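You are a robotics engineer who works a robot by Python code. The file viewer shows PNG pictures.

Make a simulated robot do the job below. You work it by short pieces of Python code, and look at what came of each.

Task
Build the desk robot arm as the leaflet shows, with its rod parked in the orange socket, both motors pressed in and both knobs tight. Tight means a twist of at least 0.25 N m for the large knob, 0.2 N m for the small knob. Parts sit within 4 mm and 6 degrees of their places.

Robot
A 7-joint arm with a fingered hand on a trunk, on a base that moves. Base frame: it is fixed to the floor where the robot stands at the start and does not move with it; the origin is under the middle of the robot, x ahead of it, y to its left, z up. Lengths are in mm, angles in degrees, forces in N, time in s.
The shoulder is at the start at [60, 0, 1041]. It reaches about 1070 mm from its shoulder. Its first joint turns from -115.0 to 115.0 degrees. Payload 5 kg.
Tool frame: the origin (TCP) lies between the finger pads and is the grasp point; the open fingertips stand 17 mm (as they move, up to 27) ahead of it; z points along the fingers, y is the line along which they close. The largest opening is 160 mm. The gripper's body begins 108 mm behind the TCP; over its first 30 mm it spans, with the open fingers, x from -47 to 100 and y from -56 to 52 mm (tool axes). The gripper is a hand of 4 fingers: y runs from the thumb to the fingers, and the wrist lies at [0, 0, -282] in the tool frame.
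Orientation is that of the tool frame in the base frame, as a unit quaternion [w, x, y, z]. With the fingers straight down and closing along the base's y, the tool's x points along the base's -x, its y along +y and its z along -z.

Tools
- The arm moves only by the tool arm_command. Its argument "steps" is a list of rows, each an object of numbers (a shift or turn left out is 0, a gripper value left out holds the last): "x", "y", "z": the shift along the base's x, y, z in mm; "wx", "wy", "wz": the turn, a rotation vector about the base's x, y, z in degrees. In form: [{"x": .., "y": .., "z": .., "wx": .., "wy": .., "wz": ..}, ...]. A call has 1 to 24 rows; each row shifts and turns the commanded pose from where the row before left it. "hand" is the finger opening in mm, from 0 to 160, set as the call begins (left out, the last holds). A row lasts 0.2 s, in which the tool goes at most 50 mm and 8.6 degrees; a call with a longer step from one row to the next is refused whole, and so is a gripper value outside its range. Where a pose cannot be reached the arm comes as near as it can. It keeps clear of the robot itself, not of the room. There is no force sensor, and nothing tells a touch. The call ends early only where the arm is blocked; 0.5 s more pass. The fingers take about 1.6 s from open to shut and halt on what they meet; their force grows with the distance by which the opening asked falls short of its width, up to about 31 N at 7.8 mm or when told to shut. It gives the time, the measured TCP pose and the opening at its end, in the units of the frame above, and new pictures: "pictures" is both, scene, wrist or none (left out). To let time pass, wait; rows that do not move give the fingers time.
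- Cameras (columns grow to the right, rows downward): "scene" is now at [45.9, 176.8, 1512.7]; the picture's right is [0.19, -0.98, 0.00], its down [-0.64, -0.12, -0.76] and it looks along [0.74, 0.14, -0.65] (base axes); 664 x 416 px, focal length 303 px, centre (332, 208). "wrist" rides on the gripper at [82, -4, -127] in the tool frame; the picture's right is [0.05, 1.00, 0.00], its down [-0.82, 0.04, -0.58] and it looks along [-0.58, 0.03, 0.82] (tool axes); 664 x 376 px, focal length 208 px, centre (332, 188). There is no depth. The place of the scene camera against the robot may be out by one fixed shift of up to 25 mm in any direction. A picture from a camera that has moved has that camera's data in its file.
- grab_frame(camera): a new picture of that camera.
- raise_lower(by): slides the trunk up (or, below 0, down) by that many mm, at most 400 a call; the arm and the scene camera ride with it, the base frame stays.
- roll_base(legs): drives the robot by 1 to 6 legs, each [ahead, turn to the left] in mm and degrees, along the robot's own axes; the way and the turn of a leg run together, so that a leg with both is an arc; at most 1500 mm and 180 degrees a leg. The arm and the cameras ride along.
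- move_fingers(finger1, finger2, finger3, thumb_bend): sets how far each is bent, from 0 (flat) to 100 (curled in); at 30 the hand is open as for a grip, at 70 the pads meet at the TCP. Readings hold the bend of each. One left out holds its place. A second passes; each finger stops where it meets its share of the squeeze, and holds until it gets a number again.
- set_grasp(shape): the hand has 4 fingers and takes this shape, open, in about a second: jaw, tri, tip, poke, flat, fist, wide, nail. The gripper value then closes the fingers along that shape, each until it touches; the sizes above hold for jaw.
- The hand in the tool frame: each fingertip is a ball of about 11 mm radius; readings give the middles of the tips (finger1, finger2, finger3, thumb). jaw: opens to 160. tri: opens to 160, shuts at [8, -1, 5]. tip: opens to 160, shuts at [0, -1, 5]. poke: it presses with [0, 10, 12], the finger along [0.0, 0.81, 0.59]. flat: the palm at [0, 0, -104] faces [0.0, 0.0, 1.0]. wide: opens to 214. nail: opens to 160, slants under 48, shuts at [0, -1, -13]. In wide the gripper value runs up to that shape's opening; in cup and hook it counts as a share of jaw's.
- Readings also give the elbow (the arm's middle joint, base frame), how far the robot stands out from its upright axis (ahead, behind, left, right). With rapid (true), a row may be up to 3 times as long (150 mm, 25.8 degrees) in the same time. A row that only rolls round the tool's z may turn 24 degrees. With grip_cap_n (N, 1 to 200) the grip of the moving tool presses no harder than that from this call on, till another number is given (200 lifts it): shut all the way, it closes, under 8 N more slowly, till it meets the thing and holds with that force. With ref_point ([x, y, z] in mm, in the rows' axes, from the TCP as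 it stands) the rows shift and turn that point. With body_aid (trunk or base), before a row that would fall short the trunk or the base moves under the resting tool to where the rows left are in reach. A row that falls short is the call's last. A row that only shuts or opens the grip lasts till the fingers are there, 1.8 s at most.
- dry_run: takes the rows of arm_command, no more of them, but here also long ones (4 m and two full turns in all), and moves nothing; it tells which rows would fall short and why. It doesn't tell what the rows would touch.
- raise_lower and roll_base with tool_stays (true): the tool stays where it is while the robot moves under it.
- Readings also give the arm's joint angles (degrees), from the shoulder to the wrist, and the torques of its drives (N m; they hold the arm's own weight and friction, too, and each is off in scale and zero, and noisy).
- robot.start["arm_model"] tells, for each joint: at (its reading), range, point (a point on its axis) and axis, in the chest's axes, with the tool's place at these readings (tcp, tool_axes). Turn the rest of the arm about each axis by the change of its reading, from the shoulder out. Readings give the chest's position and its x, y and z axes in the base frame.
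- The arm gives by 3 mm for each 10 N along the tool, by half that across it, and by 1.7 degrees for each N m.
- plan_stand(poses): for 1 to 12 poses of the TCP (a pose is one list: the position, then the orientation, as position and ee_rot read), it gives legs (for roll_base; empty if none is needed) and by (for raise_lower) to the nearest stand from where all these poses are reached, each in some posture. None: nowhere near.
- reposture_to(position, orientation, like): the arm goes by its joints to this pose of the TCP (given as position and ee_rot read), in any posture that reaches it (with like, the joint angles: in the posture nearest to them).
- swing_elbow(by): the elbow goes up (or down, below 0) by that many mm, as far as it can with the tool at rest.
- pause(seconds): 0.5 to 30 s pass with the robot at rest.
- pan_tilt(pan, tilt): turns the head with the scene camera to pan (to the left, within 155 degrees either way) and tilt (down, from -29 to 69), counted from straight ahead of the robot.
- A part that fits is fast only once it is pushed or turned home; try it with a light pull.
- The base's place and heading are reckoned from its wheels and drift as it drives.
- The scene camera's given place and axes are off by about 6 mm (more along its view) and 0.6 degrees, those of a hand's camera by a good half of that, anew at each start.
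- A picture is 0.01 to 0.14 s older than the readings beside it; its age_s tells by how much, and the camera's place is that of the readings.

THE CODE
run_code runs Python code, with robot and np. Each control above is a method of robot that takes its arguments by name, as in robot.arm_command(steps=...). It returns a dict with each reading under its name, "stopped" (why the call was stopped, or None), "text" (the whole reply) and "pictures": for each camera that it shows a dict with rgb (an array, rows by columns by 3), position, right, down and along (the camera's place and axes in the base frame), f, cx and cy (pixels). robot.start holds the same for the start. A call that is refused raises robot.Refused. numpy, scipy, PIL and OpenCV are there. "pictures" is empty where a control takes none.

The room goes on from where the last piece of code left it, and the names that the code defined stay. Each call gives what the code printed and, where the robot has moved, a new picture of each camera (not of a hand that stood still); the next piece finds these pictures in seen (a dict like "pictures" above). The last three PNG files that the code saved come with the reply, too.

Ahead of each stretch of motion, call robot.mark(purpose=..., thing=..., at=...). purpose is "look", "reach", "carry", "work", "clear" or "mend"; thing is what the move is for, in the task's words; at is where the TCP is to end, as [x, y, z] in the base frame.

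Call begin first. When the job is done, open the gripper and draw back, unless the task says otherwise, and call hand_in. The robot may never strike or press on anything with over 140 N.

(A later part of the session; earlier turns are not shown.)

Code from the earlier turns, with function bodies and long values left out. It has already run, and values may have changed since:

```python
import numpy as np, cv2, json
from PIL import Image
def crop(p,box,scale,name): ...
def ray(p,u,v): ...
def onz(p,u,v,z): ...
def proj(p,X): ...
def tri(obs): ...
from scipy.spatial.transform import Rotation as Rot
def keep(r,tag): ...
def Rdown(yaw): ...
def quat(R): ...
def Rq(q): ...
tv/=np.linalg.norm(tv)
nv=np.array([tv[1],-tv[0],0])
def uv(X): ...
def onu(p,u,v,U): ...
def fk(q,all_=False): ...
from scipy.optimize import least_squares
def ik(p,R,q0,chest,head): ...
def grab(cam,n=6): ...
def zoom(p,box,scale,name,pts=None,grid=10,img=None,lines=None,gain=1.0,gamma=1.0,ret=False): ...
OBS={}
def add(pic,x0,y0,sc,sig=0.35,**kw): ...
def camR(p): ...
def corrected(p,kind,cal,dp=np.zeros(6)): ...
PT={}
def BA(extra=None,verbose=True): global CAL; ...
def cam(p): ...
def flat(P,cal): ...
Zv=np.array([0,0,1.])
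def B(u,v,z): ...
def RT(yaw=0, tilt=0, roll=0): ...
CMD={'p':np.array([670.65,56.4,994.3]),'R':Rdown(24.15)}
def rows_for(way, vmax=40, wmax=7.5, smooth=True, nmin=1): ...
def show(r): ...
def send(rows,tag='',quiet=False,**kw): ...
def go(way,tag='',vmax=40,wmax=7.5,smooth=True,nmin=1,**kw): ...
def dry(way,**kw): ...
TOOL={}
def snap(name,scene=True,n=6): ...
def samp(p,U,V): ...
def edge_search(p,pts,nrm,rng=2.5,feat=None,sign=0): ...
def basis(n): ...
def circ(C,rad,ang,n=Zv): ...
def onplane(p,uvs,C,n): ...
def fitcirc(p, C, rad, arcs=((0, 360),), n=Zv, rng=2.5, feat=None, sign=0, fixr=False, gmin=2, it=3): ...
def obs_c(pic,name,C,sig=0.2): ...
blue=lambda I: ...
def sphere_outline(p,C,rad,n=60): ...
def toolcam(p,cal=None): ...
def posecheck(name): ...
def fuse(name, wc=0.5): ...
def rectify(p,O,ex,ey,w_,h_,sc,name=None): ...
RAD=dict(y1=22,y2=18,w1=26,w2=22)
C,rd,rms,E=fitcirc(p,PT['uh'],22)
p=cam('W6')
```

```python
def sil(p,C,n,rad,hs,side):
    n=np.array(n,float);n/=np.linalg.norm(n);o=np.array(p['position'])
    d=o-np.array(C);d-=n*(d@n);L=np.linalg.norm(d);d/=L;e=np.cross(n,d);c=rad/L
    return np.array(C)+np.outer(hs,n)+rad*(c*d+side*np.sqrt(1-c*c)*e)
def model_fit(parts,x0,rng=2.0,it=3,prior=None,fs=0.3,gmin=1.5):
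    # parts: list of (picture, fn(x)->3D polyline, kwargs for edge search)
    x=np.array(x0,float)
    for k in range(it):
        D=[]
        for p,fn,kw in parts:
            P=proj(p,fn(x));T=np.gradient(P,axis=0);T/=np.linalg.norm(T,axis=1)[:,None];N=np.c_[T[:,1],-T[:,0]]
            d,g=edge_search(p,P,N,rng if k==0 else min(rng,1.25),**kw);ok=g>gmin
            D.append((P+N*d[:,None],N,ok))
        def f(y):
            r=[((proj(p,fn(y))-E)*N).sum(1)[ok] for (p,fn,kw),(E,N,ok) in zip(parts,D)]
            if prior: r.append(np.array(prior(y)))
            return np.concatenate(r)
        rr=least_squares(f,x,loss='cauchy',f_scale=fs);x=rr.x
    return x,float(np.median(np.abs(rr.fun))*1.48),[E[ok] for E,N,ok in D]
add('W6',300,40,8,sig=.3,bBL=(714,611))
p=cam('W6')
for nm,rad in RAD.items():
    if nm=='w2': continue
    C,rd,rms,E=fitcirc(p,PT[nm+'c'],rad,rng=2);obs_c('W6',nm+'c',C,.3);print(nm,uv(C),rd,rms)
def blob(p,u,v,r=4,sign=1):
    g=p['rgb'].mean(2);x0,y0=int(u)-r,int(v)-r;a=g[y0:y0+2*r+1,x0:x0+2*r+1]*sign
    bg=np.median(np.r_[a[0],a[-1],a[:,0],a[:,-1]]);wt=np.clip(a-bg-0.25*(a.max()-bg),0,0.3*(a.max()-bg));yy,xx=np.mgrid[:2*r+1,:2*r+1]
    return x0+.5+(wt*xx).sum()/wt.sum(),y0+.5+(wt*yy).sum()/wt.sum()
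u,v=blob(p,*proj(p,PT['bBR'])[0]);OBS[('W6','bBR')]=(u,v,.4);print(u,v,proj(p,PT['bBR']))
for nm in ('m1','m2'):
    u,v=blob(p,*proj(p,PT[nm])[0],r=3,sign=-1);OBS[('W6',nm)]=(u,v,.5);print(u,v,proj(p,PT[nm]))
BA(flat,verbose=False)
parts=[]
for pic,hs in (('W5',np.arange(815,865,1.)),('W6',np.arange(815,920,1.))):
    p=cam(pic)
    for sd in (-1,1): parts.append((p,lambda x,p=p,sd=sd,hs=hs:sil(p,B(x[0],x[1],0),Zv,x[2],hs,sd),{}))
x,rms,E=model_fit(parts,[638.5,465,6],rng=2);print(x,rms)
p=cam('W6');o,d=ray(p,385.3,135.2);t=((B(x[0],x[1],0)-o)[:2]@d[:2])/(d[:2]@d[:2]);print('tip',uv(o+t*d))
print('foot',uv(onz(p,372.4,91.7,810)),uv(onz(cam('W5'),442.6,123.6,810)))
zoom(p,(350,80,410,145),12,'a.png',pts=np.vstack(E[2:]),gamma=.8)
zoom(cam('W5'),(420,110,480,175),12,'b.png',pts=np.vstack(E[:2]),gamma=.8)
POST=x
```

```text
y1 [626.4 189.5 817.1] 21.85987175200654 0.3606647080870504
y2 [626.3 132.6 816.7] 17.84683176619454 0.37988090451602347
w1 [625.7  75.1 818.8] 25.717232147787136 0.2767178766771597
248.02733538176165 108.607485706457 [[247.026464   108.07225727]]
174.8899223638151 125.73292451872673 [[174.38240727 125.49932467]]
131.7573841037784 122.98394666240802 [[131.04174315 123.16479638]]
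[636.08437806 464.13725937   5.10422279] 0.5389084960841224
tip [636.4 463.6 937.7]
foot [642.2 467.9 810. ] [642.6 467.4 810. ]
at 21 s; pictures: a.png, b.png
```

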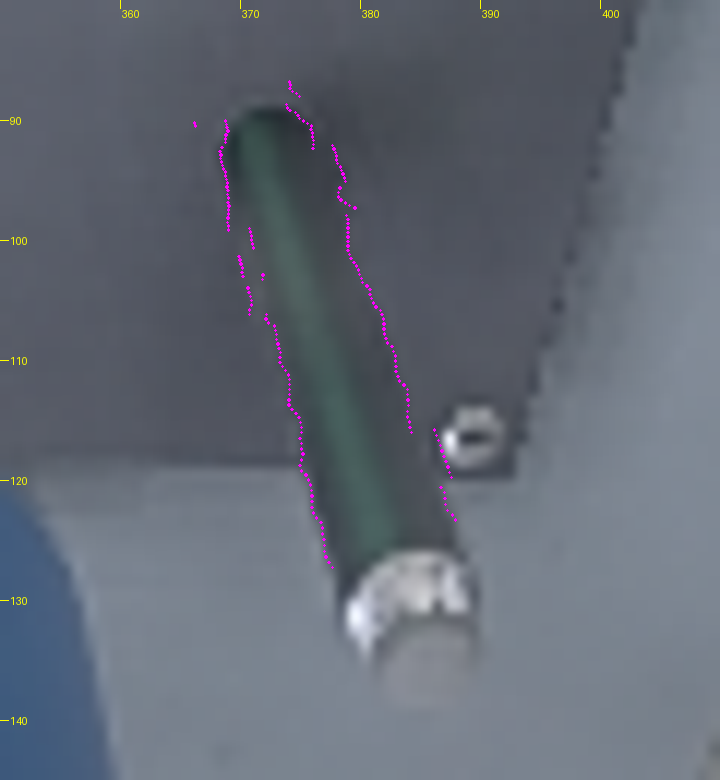

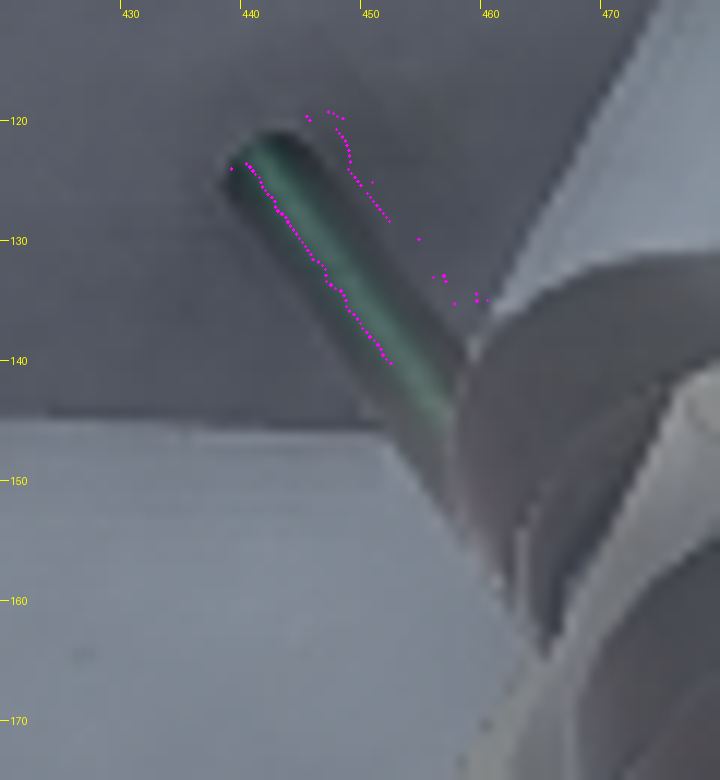

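```python
red=lambda I:I[...,0]
def cylparts(pic,Cf,rf,hs,dark=True,feat=red,n=lambda x:Zv):
    p=cam(pic) if isinstance(pic,str) else pic;out=[]
    for sd in (-1,1):
        out.append((p,lambda x,sd=sd:sil(p,Cf(x),n(x),rf(x),hs,sd),dict(feat=feat,sign=(0 if dark is None else (sd if dark else -sd)))))
    return out
# check the sign convention
p=cam('W6');P=proj(p,sil(p,B(642,467,0),Zv,6,np.arange(820,830.),1));T=P[1]-P[0];N=np.array([T[1],-T[0]]);print('outward?',(P[0]-proj(p,B(642,467,820))[0])@N>0)
parts=cylparts('W5',lambda x:B(x[0],x[1],0),lambda x:x[2],np.arange(815,865,1.))+cylparts('W6',lambda x:B(x[0],x[1],0),lambda x:x[2],np.arange(815,918,1.))
x,rms,E=model_fit(parts,[642.4,467.6,6],rng=1.5);print(x,rms)
o,d=ray(p,385.3,135.2);t=((B(x[0],x[1],0)-o)[:2]@d[:2])/(d[:2]@d[:2]);print('tip',uv(o+t*d))
a=zoom(p,(350,80,410,145),10,'',pts=np.vstack(E[2:]),gamma=.8,ret=True);b=zoom(cam('W5'),(420,110,480,175),10,'',pts=np.vstack(E[:2]),gamma=.8,ret=True)
def side(ims,name):
    im=Image.new('RGB',(sum(i.width for i in ims),max(i.height for i in ims)));xx=0
    for i in ims: im.paste(i,(xx,0));xx+=i.width
    im.save(name)
side([a,b],'a.png');POST=x
# column in the hand: top centre (3), tilt (2)
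def axis_of(x): return (Zv+nv*x[3]+tv*x[4])/np.linalg.norm(Zv+nv*x[3]+tv*x[4])
def colfit(pic,x0,H=68.3,R=21.95):
    p=cam(pic);Cf=lambda x:B(*x[:3])
    parts=cylparts(pic,Cf,lambda x:R,np.arange(-H+3,-22,1.),dark=None,feat=blue,n=axis_of)
    parts+=[(p,lambda x:circ(Cf(x),R,np.arange(-60,60,3.),axis_of(x)),dict(feat=blue)),(p,lambda x:circ(Cf(x),R,np.arange(110,250,3.),axis_of(x)),{}),(p,lambda x:circ(Cf(x)-axis_of(x)*H,R,np.arange(105,255,3.),axis_of(x)),dict(feat=blue))]
    x,rms,E=model_fit(parts,x0,rng=2);return x,rms,E
for nm in ('2','3','4','5','6'):
    T=TOOL[nm];c0=uv(T['fp']+T['fR'].apply(TOOL['2']['fR'].inv().apply(PT['col']-TOOL['2']['fp'])))
    x,rms,E=colfit('W'+nm,[*c0,0,0]);top=B(*x[:3]);bot=top-axis_of(x)*68.3
    print(nm,np.round(x[:3],1),np.round(np.degrees(x[3:]),2),round(rms,2),'bottom',uv(bot),'tool: top',np.round(T['fR'].inv().apply(top-T['fp']),2),'bot',np.round(T['fR'].inv().apply(bot-T['fp']),2))
zoom(cam('W6'),(290,100,380,220),8,'b.png',pts=np.vstack(E))
```

```text
outward? False
[645.43656618 469.76794108   7.57295808] 0.6734834889530378
tip [646.  468.6 921.1]
2 [ 866.1 -391.4  867.7] [0.81 0.05] 0.18 bottom [ 865.1 -391.5  799.4] tool: top [-2.7   2.23 -9.51] bot [ 9.8   2.07 57.63]
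3 [ 864.6 -392.   868.5] [0.43 0.71] 0.18 bottom [ 864.1 -392.9  800.2] tool: top [ -1.19   1.94 -11.29] bot [10.91  0.92 55.92]
4 [ 739.5 -327.8 1012.5] [-0.31  0.82] 0.18 bottom [ 739.9 -328.8  944.2] tool: top [ -0.95   2.04 -11.7 ] bot [10.8   1.14 55.58]
5 [ 589.1  292.8 1021.5] [-0.13  1.27] 0.19 bottom [589.2 291.3 953.2] tool: top [ -0.51   2.14 -11.73] bot [11.11  0.87 55.57]
6 [ 633.   414.1 1019.2] [-0.36  1.17] 0.18 bottom [633.5 412.7 951. ] tool: top [ -0.44   1.79 -11.9 ] bot [11.01  0.4  55.42]
at 21 s; pictures: a.png, b.png
```

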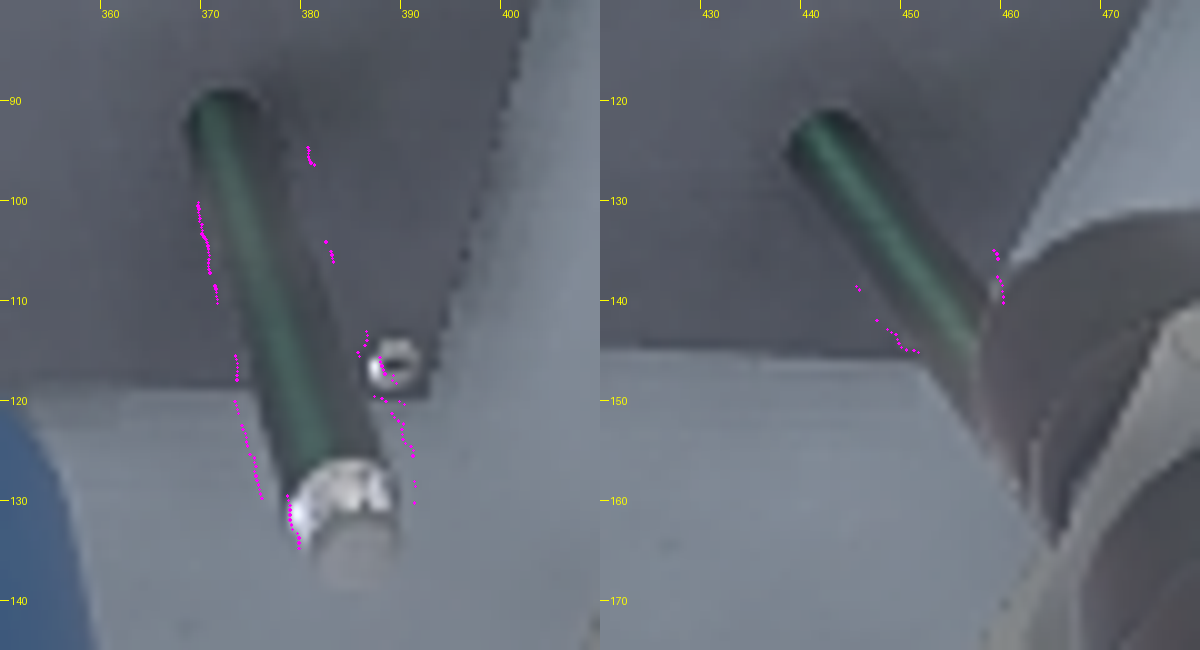

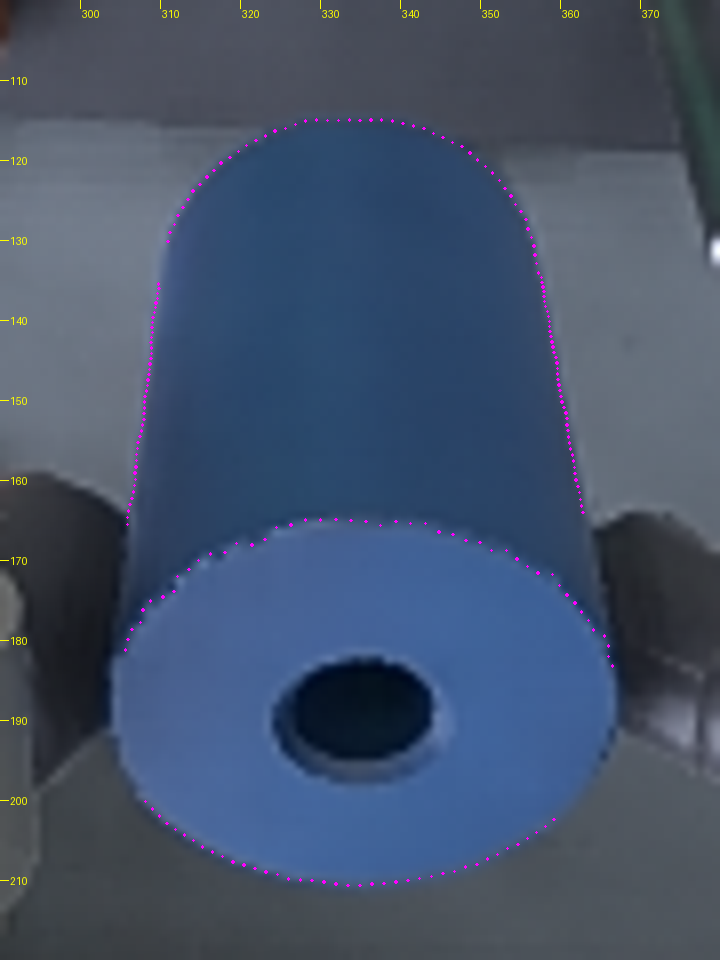

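```python
def cylparts(pic,Cf,rf,hs,dark=True,feat=red,n=lambda x:Zv):
    p=cam(pic) if isinstance(pic,str) else pic;out=[]
    for sd in (-1,1):
        out.append((p,lambda x,sd=sd:sil(p,Cf(x),n(x),rf(x),hs,sd),dict(feat=feat,sign=(0 if dark is None else (-sd if dark else sd)))))
    return out
bl=lambda I:I[...,2]
parts=cylparts('W5',lambda x:B(x[0],x[1],0),lambda x:x[2],np.arange(815,865,1.),feat=bl)+cylparts('W6',lambda x:B(x[0],x[1],0),lambda x:x[2],np.arange(815,918,1.),feat=bl)
x,rms,E=model_fit(parts,[642.4,467.6,6],rng=1.5);print(x,rms)
p=cam('W6');o,d=ray(p,385.3,135.2);t=((B(x[0],x[1],0)-o)[:2]@d[:2])/(d[:2]@d[:2]);print('tip',uv(o+t*d))
a=zoom(p,(350,80,410,145),10,'',pts=np.vstack(E[2:]),gamma=.8,ret=True,lines=[proj(p,circ(B(x[0],x[1],810),6,np.arange(0,361,10)))]);b=zoom(cam('W5'),(420,110,480,175),10,'',pts=np.vstack(E[:2]),gamma=.8,ret=True,lines=[proj(cam('W5'),circ(B(x[0],x[1],810),6,np.arange(0,361,10)))])
side([a,b],'a.png');POST=x
for k in ('bBL','bBR','bFL','bFR','sock','post'): print(k,uv(PT[k]))
print('plate corners',uv(onz(p,393.2,119.6,810)),uv(onz(cam('W5'),530.5,8.5,810)))
```

```text
[644.82260203 468.92607412   5.46903208] 0.3860389474984545
tip [645.2 468.2 922.5]
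bBL [677.4 500.7 811.2]
bBR [675.5 282.8 811.2]
bFL [506.8 501.2 811.2]
bFR [504.4 284.3 811.2]
sock [528.2 309.2 834.6]
post [638.3 463.7 927. ]
plate corners [682.9 508.4 810. ] [500.4 507.2 810. ]
at 21 s; pictures: a.png
```

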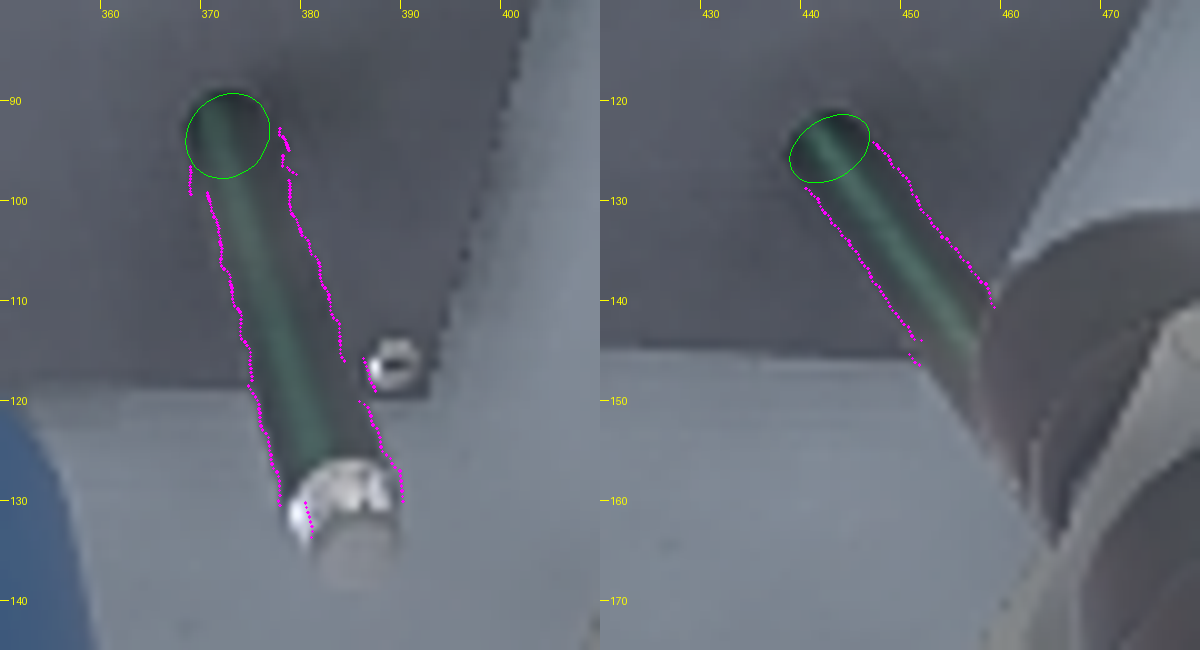

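```python
del OBS[('s2','post')],OBS[('Ss','post')]
Rc=Rot.from_rotvec(nv*np.radians(1.0))*CMD['R']
r=go([(B(644,462,1002),Rc),(B(645,466.8,988),Rc)],'over post',vmax=30)
snap('7');fuse('7');posecheck('7')
T=TOOL['7'];c0=uv(T['fp']+T['fR'].apply([-0.44,1.79,-11.9]))
x,rms,E=colfit('W7',[*c0,0,0]);top=B(*x[:3]);bot=top-axis_of(x)*68.3
print(np.round(x[:3],1),np.round(np.degrees(x[3:]),2),round(rms,2),'bottom',uv(bot))
def postlines(p,u=644.5,v=468.6,z0=809,z1=917,r=5.9):
    return [proj(p,sil(p,B(u,v,0),Zv,r,np.array([z0,z1]),sd)) for sd in (-1,1)]+[proj(p,circ(B(u,v,z0),r,np.arange(0,361,10)))]
p=cam('W7');a=zoom(p,(300,80,370,150),10,'',gamma=.8,ret=True,lines=postlines(p))
p=cam('S7');b=zoom(p,(165,130,235,210),9,'',gamma=.8,ret=True)
side([a,b],'a.png')
```

```text
t 21.9 uvz [643.  466.7 988.9] err [-2.  -0.1  0.9] rot err [-0.23  0.11 -0.27] open 36.9 stopped None
  q [-33.0, 42.0, 35.3, 65.9, -58.0, 88.1, -48.1] tau [-0.84, -28.9, 4.55, -11.23, -0.18, -0.4, 0.1] chest z 1040.6
  tips [[29.7, 94.9, 4.4], [-0.2, 26.9, 6.4], [-30.7, 107.6, -2.3], [-0.4, -30.3, 2.7]] [27.0, 62.0, 15.0, 60.0]
cam-derived [644.3 466.6 988.5] reading [643.  466.7 988.9] cmd [645.  466.8 988. ] | rot vs cmd: cam [-0.17  0.07 -0.32] reading [-0.23  0.11 -0.27]
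[ 642.7  468.4 1000.2] [-0.39  0.27] 0.19 bottom [643.1 468.1 931.9]
at 22 s; pictures: scene, wrist, a.png
```

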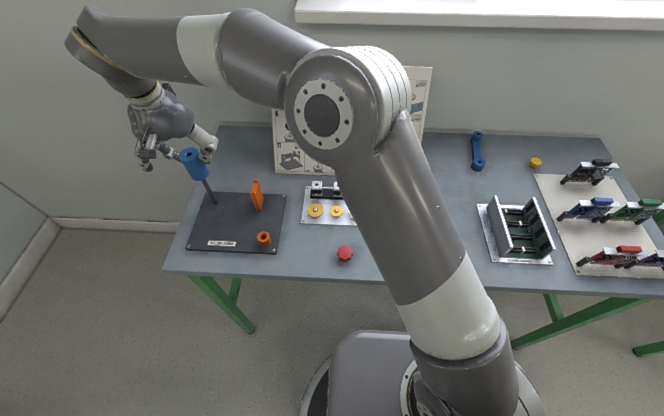

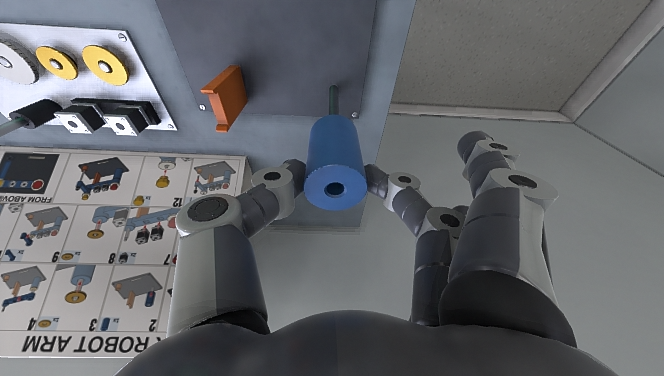

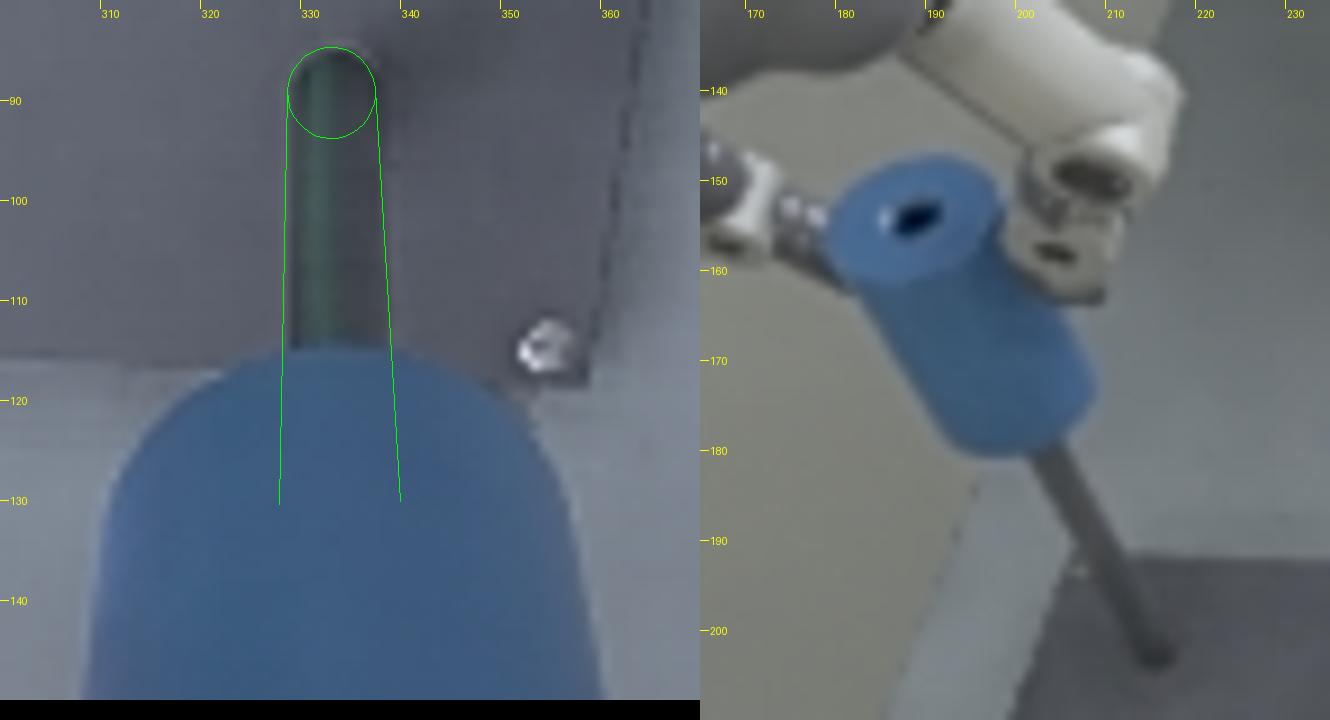

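```python
r=go([(B(646.3,467.2,982),None),(B(646.3,467.2,955),None)],'col on tip',vmax=9)
snap('8');fuse('8');posecheck('8')
T=TOOL['8'];c0=uv(T['fp']+T['fR'].apply([-0.44,1.79,-11.9]))
x,rms,E=colfit('W8',[*c0,0,0]);top=B(*x[:3]);bot=top-axis_of(x)*68.3
print(np.round(x[:3],1),np.round(np.degrees(x[3:]),2),round(rms,2),'bottom',uv(bot),'tool top',T['fR'].inv().apply(top-T['fp']))
```

```text
t 23.3 uvz [645.4 466.3 955.5] err [-0.9 -0.9  0.5] rot err [-0.22  0.12 -0.4 ] open 36.9 stopped None
  q [-32.6, 43.4, 35.1, 68.6, -57.4, 83.5, -44.9] tau [0.07, -29.99, 4.93, -10.35, -0.22, -0.5, 0.11] chest z 1040.6
  tips [[29.7, 94.9, 4.4], [-0.2, 26.9, 6.4], [-30.7, 107.6, -2.3], [-0.4, -30.3, 2.7]] [27.0, 62.0, 15.0, 60.0]
cam-derived [645.8 466.9 955.5] reading [645.4 466.3 955.5] cmd [646.3 467.2 955. ] | rot vs cmd: cam [-0.16  0.11 -0.33] reading [-0.22  0.12 -0.4 ]
[643.8 468.7 967.3] [-0.63  0.34] 0.21 bottom [644.5 468.3 899. ] tool top [ -0.04846924   1.96482791 -11.99406638]
at 23 s; pictures: scene, wrist
```

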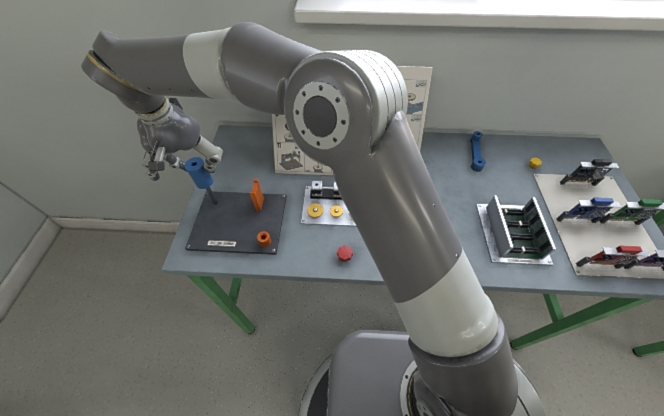

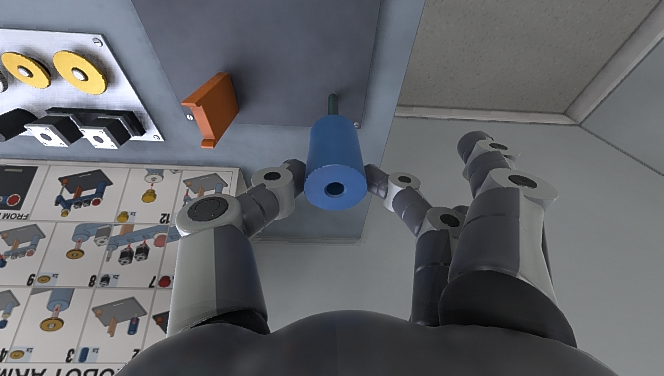

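```python
r=go([(B(646.6,467.3,880),None)],'col down',vmax=20,quiet=True) if False else None
r=go([(B(646.6,467.3,866),None)],'col down',vmax=16)
snap('9');fuse('9');posecheck('9')
T=TOOL['9'];c0=uv(T['fp']+T['fR'].apply([-0.44,1.79,-11.9]))
x,rms,E=colfit('W9',[*c0,0,0]);top=B(*x[:3]);bot=top-axis_of(x)*68.3
print(np.round(x[:3],1),np.round(np.degrees(x[3:]),2),round(rms,2),'bottom',uv(bot),'tool top',T['fR'].inv().apply(top-T['fp']))
zoom(cam('W9'),(250,95,430,260),6,'a.png',gamma=.8)
```

```text
t 25.0 uvz [648.1 467.6 865.8] err [ 1.5  0.3 -0.2] rot err [-0.12  0.14 -0.26] open 36.9 stopped None
  q [-31.8, 48.6, 34.9, 74.0, -58.3, 72.8, -36.8] tau [-0.27, -30.06, 6.25, -10.01, -0.09, -0.69, 0.16] chest z 1040.6
  tips [[29.7, 94.9, 4.4], [-0.2, 26.9, 6.4], [-30.7, 107.6, -2.3], [-0.4, -30.3, 2.7]] [27.0, 62.0, 15.0, 60.0]
cam-derived [647.2 467.4 866.2] reading [648.1 467.6 865.8] cmd [646.6 467.3 866. ] | rot vs cmd: cam [-0.1   0.15 -0.24] reading [-0.12  0.14 -0.26]
[644.4 469.  878.4] [-0.33  0.03] 0.18 bottom [644.8 469.  810.1] tool top [  0.71755382   1.76786389 -12.43353941]
at 25 s; pictures: scene, wrist, a.png
```

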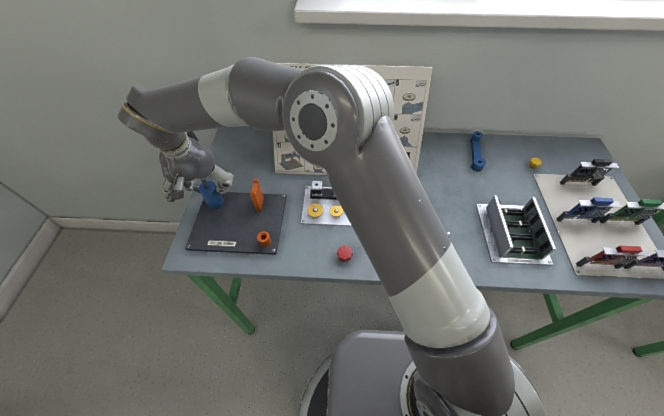

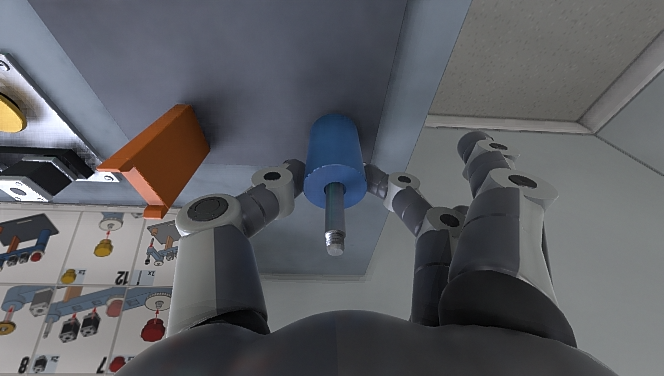

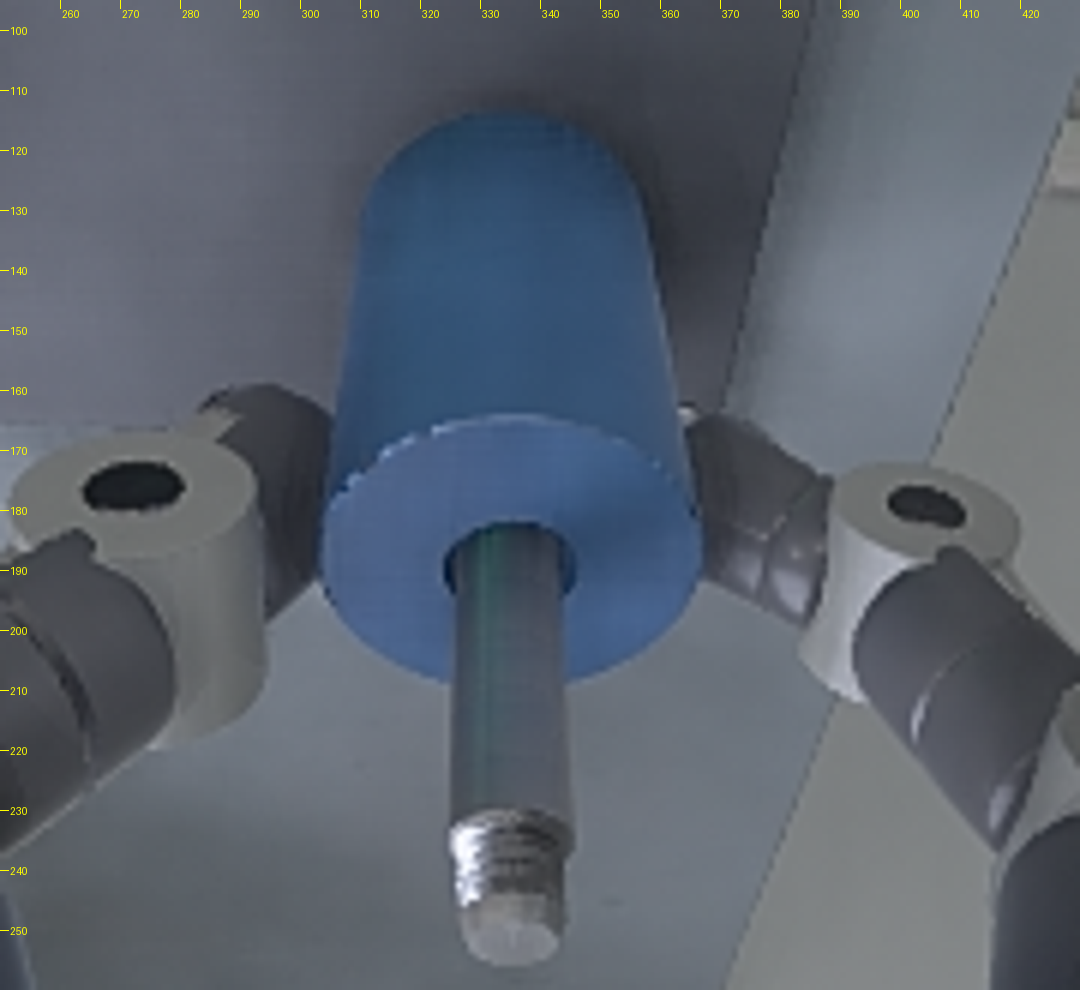

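```python
zoom(cam('W9'),(0,40,230,240),5,'a.png',gamma=.8)
zoom(cam('W8'),(0,25,260,180),5,'b.png',gamma=.8)
zoom(cam('W6'),(60,25,310,150),5,'c.png',gamma=.8)
```

```text
at 25 s; pictures: a.png, b.png, c.png
```

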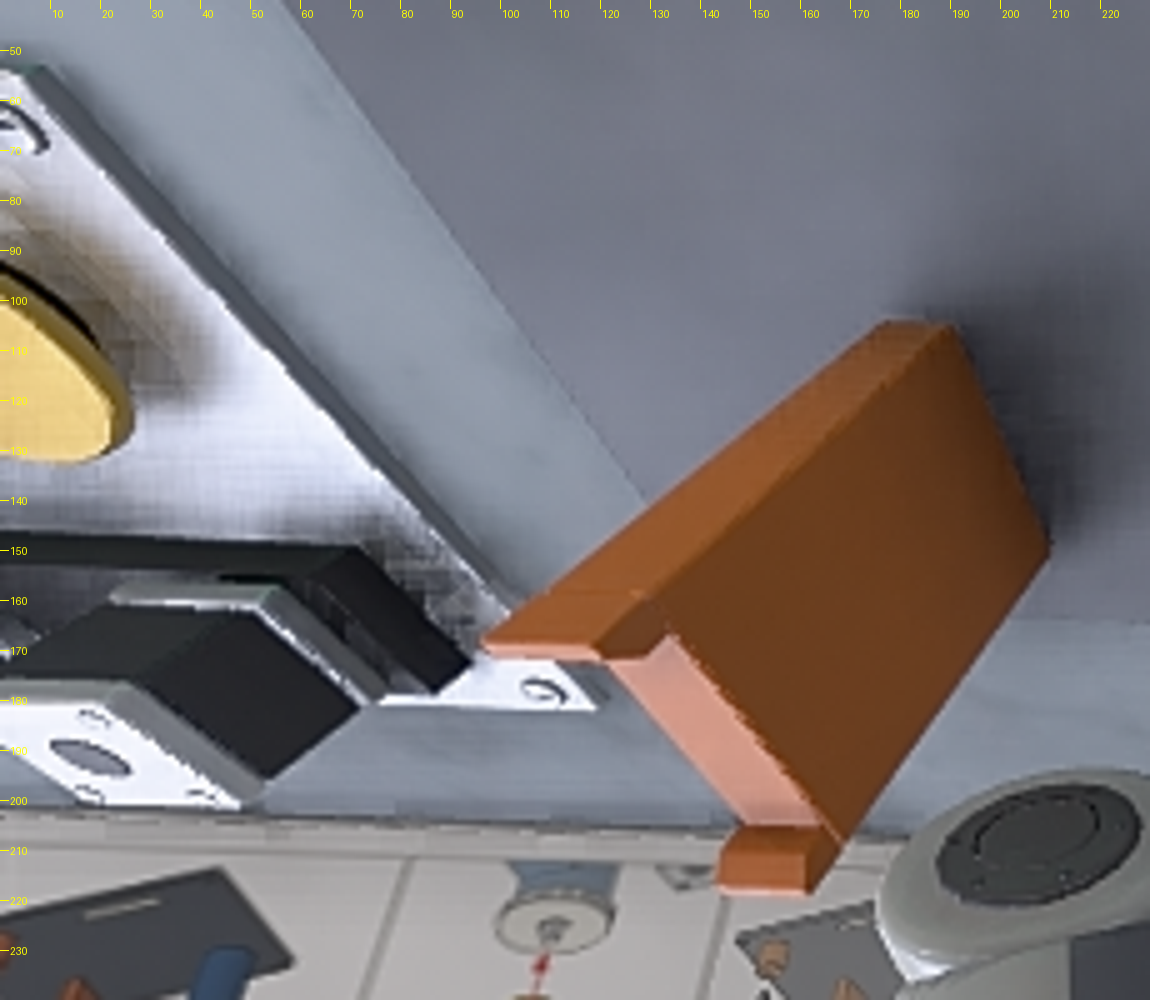

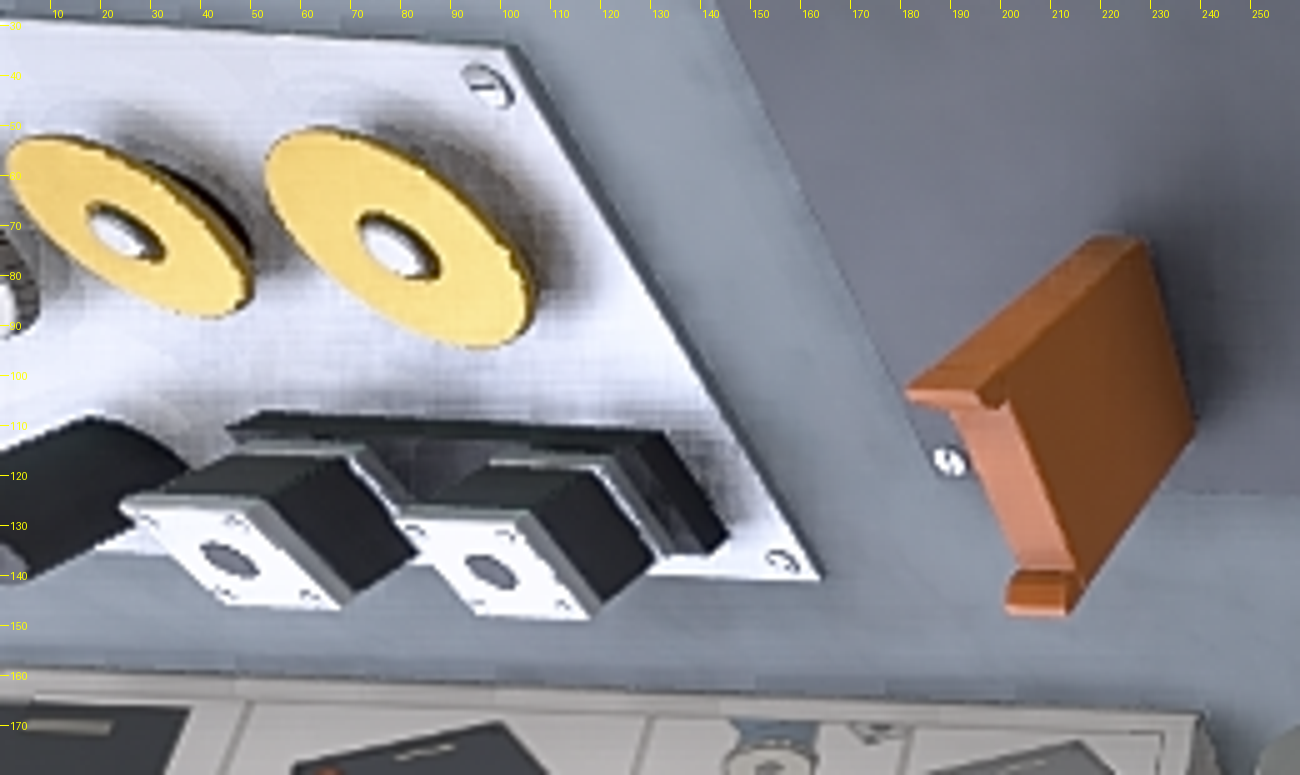

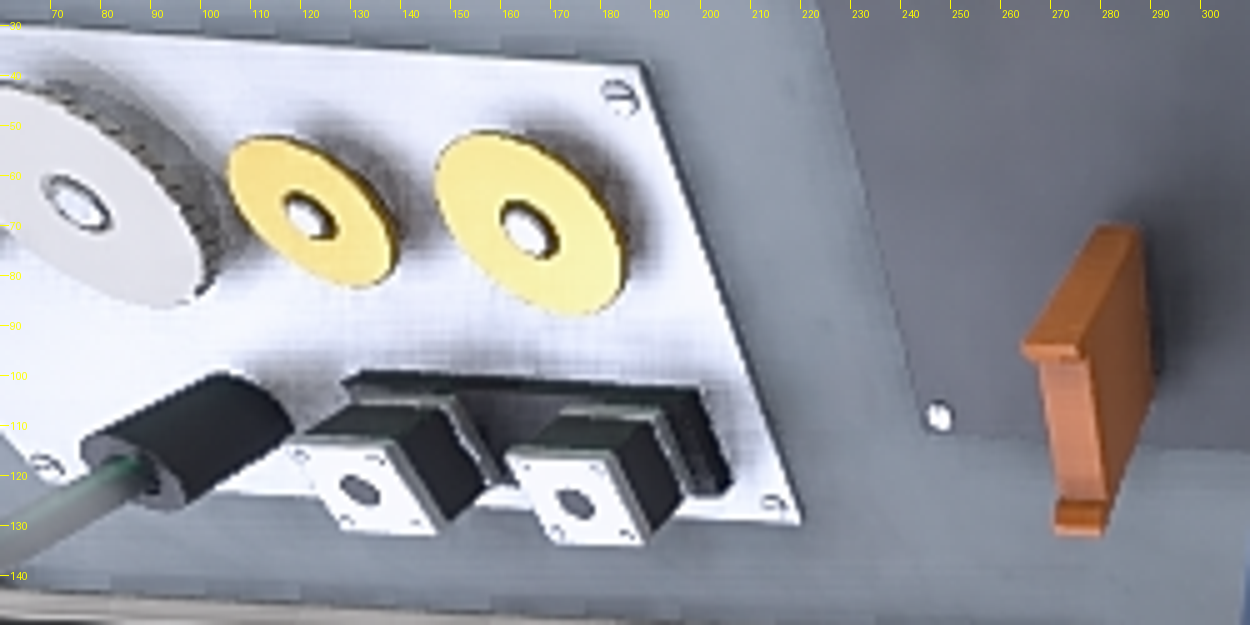

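```python
add('W9',0,40,5,sig=.45,rFR=(482,644),rFL=(594,646),rBR=(717,893),rBL=(811,894),rbR=(884,321),rbL=(948,322),rbB=(1051,548),rfF=(671,634),rfB=(820,824),tC=(600,711),tBL=(545,691),m1=(90,758),m1BL=(243,811),m1FL=(105,699),hBL=(436,694),hFL=(313,581))
add('W8',0,25,5,sig=.4,rFR=(906,390),rFL=(974,392),rBR=(1006,613),rBL=(1068,614),rbR=(1097,236),rbL=(1140,238),rbB=(1196,430),rfF=(1010,403),rfB=(1074,569),tC=(821,581),tBL=(782,561),tFL=(487,86),m1=(490,572),m2=(229,559),m1BL=(590,620),m1FL=(513,520),hFL=(637,448),hBL=(707,555),bBR=(950,462))
add('W6',60,25,5,sig=.4,rFR=(1022,347),rFL=(1076,348),rBR=(1055,534),rBL=(1104,535),rbR=(1100,226),rbL=(1138,227),rfF=(1090,360),rfB=(1107,498),tC=(802,526),tBL=(774,504),tFL=(620,97),m1=(575,504),m2=(360,490),m1BL=(645,546),m1FL=(609,452),hBL=(720,496),tBR=(47,468),bBR=(939,416))
for pic in ('W8',):
    p=cam(pic)
    for nm in ('y1','y2'):
        C,rd,rms,E=fitcirc(p,PT[nm+'c'],RAD[nm],rng=2);obs_c(pic,nm+'c',C,.3);print(nm,uv(C),rd,rms)
u,v=blob(cam('W8'),355.6,126.3);print(u,v,proj(cam('W8'),PT['bBL']));OBS[('W8','bBL')]=(u,v,.4)
BA(flat)
```

```text
y1 [626.6 189.8 816.9] 21.6968676067076 0.19634843125588103
y2 [626.5 132.9 816.6] 17.895692739750118 0.39551349808322706
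356.16061834860926 125.1382342404131 [[356.01460162 124.74055968]]
cal [-6.1810e+00  1.0180e+00  7.7680e+00  8.6000e-02 -1.9400e-01  4.2700e-01
 -4.8000e-02 -7.5900e-01 -2.2630e+00 -3.3000e-02 -2.7400e-01 -3.0000e-02
 -2.3760e+00 -1.3670e+00  1.0000e-03 -2.9300e+00  9.1000e+00  1.1452e+01
  0.0000e+00  1.0000e-03]
sd [4.57 3.26 5.36 0.16 0.1  0.07 1.96 1.84 2.42 0.1  0.05 0.04 1.18 1.43
 0.08 4.33 4.91 5.81 0.   0.  ]
Ss 32 rms 0.16 max bBL 0.6 [ 0.15  0.04 -0.03 -0.01 -0.03  0.01]
W1 5 rms 0.11 max dS 0.2 [-0.52 -0.05 -0.22 -0.01  0.04 -0.01]
W2 6 rms 0.12 max yk 0.2 [ 0.43 -0.09  0.08 -0.   -0.02  0.01]
W4 7 rms 0.3 max yk 0.7 [-0.    0.17 -0.03  0.01 -0.    0.02]
W5 15 rms 0.13 max tFL 0.4 [ 0.1   0.18 -0.4   0.01 -0.    0.02]
W6 22 rms 0.24 max m1FL 1.0 [-0.07 -0.06 -0.1   0.01  0.01  0.02]
W8 22 rms 0.19 max m1FL 0.5 [-0.14  0.03 -0.   -0.02  0.01  0.01]
W9 16 rms 0.17 max rfF 0.5 [ 0.02 -0.08  0.46 -0.03 -0.02 -0.06]
Ws 22 rms 0.23 max rod 0.6 [ 0.   -0.12  0.19  0.01 -0.   -0.03]
s2 33 rms 0.18 max tFL 0.6 [-0.16  0.03  0.04  0.01  0.03 -0.02]
w0 9 rms 0.39 max pin 1.3 [ 0.15 -0.04  0.03 -0.   -0.01  0.  ]
bBL [410.  736.8 810.1] [678.1 501.  810.1] [2.3 2.2 2.2]
bBR [498.4 537.  810.1] [676.  282.6 810.1] [2.3 2.1 2.2]
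bFL [254.1 666.5 810.1] [507.2 501.6 810.1] [2.2 2.2 2.2]
bFR [341.9 467.6 810.1] [504.7 284.1 810.1] [2.2 2.1 2.2]
cBL [717.7  35.2 805.1] [ 667.9 -264.9  805.1] [2.2 2.1 2.4]
col [949.    1.1 868.9] [ 864.4 -391.8  868.9] [2.3 2.1 2.3]
dC [910.8 -83.4 803.7] [ 794.6 -452.8  803.7] [2.3 2.1 2.5]
dS [907.7 -92.4 804.1] [ 788.1 -459.8  804.1] [2.3 2.1 2.5]
ff [976.5 103.1 831.8] [ 931.6 -310.3  831.8] [2.4 2.2 2.3]
fn [864.1  72.4 824.9] [ 816.6 -291.7  824.9] [2.2 2.1 2.2]
hBL [556.1 479.7 813.3] [704.8 206.5 813.3] [2.7 2.3 2.5]
hFL [526.6 468.8 815. ] [673.4 208.9 815. ] [3.1 2.7 2.8]
lBR [732.8 224.1 806. ] [759.8 -99.3 806. ] [2.3 2.2 2.2]
m1 [549.2 455.7 849. ] [688.5 187.6 849. ] [2.3 2.1 2.1]
m1BL [556.  473.9 848.6] [702.3 201.3 848.6] [2.6 2.2 2.3]
m1FL [529.9 463.7 847.9] [674.3 202.8 847.9] [2.5 2.2 2.3]
m2 [573.2 400.9 848.9] [687.8 127.7 848.9] [2.3 2.1 2.1]
pin [546.3  96.7 868. ] [ 537.4 -138.1  868. ] [2.2 2.1 2.3]
rBL [461.5 593.1 891.3] [665.6 348.9 891.3] [2.3 2.1 2.2]
rBR [466.1 582.1 891.9] [665.2 337.  891.9] [2.4 2.1 2.2]
rFL [421.  574.4 890.7] [621.  348.7 890.7] [2.3 2.1 2.2]
rFR [425.6 564.1 891.2] [620.9 337.3 891.2] [2.3 2.1 2.2]
rbB [462.5 592.5 807.1] [666.2 347.9 807.1] [3.2 2.2 3.5]
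rbL [420.5 574.2 809. ] [620.4 348.7 809. ] [2.4 2.2 2.7]
rbR [424.5 565.2 809.6] [620.4 338.9 809.6] [2.4 2.2 2.6]
red [412.4 303.1 820.7] [500.9 105.2 820.7] [5.5 2.8 9.4]
rfB [456.3 590.7 883.5] [659.9 348.9 883.5] [2.4 2.1 2.3]
rfF [425.1 577.  883.3] [625.8 349.3 883.3] [2.3 2.1 2.3]
rod [601.4 338.8 946.4] [687.7  59.5 946.4] [2.2 2.2 2.2]
sock [353.2 500.2 833.8] [528.5 309.1 833.8] [2.2 2.1 2.7]
sq1 [623.1 168.1 816.8] [ 636.8 -104.9  816.8] [2.3 2.2 2.3]
sq2 [587.7 135.3 816.8] [ 591.  -120.1  816.8] [2.3 2.2 2.3]
tBL [558.2 492.6 804. ] [712.  217.4 804. ] [2.3 2.1 2.1]
tBR [653.1 278.6 804. ] [709.8 -16.6 804. ] [2.2 2.2 2.1]
tC [563.  501.1 802.3] [719.9 223.2 802.3] [2.8 2.3 2.6]
tFL [453.6 446.5 804. ] [597.7 218.7 804. ] [2.3 2.1 2.1]
tFR [548.2 232.6 803.9] [595.3 -15.2 803.9] [2.3 2.2 2.2]
uh [663.8 205.6 826.6] [689.3 -87.6 826.6] [2.2 2.1 2.2]
w1 [539.3 325.2 819.9] [625.5  72.8 819.9] [2.3 2.2 2.2]
w1c [539.2 325.7 818.2] [625.7  73.3 818.2] [2.2 2.1 2.1]
w2 [564.4 269.  819.8] [625.2  11.3 819.8] [2.3 2.2 2.3]
w2c [564.4 268.9 818.2] [625.1  11.2 818.2] [2.2 2.1 2.2]
y1 [492.7 430.1 819.6] [626.5 187.6 819.6] [2.3 2.2 2.2]
y1c [492.7 430.6 816. ] [626.8 188.1 816. ] [2.3 2.1 2.1]
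y2 [515.6 378.3 818.7] [625.9 130.9 818.7] [2.3 2.2 2.3]
y2c [515.9 378.8 816. ] [626.4 131.3 816. ] [2.3 2.1 2.1]
yk [946.2 -79.3 821.1] [ 828.6 -463.8  821.1] [2.4 2.1 2.6]
at 25 s; pictures: none, as the robot has not moved
```

```python
robot.mark(purpose='clear',thing='blue column',at=list(B(645,465,945)))
r=send([dict(x=0)],'release col',hand=60)
robot.mark(purpose='reach',thing='large brass washer',at=list(B(626.8,188.1,821)))
way=[(B(646,467,925),RT(0,7)),(B(640,430,955),RT(-8,4)),(B(628,260,935),RT(-38,0)),(B(626.8,188.1,872),RT(-48,0))]
dry(way)
r=go(way,'over y1',hand=58)
snap('10');fuse('10');posecheck('10')
```

```text
t 26.5 uvz [647.8 467.8 865.4] err [ 1.2  0.5 -0.6] rot err [-0.12  0.14 -0.26] open 59.9 stopped None
  q [-31.8, 48.6, 34.9, 74.1, -58.3, 72.7, -36.7] tau [0.03, -29.71, 5.51, -9.75, -0.21, -0.4, 0.11] chest z 1040.6
  tips [[30.1, 124.4, -15.2], [-0.1, 39.8, 5.8], [-29.6, 120.3, -9.7], [-0.3, -43.7, 3.9]] [1.0, 55.0, 5.0, 55.0]
11 every row is in reach
fingertips at the last pose, as now bent (base frame): [[515.0, 557.0, 887.0], [508.0, 467.0, 866.0], [568.0, 529.0, 882.0], [475.0, 391.0, 868.0]]
t 29.2 uvz [624.2 188.1 873.1] err [-2.6  0.   1.1] rot err [ 0.09 -0.14  0.12] open 58.0 stopped None
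  q [-3.1, 24.8, 32.4, 110.3, -32.6, 57.8, -13.3] tau [-0.33, -20.9, 2.44, -9.19, -0.09, -0.01, 0.07] chest z 1041.9
  tips [[30.0, 123.5, -15.7], [0.6, 38.9, 5.8], [-30.5, 125.5, -15.6], [0.0, -42.0, 4.2]] [2.0, 56.0, 1.0, 55.0]
cam-derived [625.6 188.1 872.2] reading [624.2 188.1 873.1] cmd [626.8 188.1 872. ] | rot vs cmd: cam [ 0.16 -0.16  0.05] reading [ 0.09 -0.14  0.12]
at 29 s; pictures: scene, wrist
```

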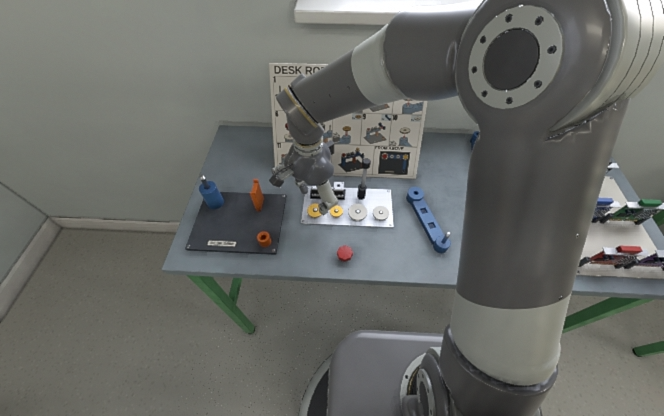

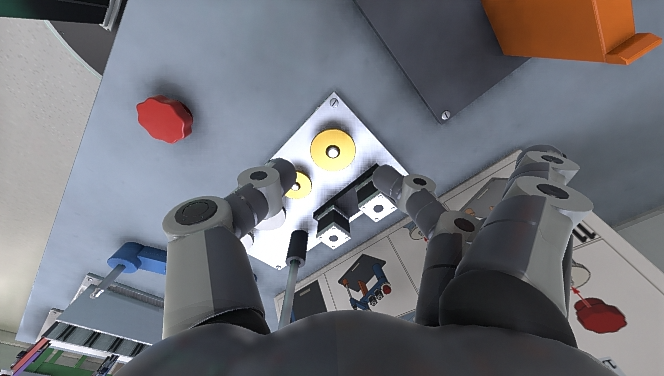

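```python
p=cam('W10')
zoom(p,(250,70,470,280),6,'a.png',pts=proj(p,list(PT.values())))
zoom(p,(60,70,260,320),4,'b.png',pts=proj(p,list(PT.values())))
zoom(p,(464,0,664,100),5,'c.png',pts=proj(p,list(PT.values())))
```

```text
at 29 s; pictures: a.png, b.png, c.png
```

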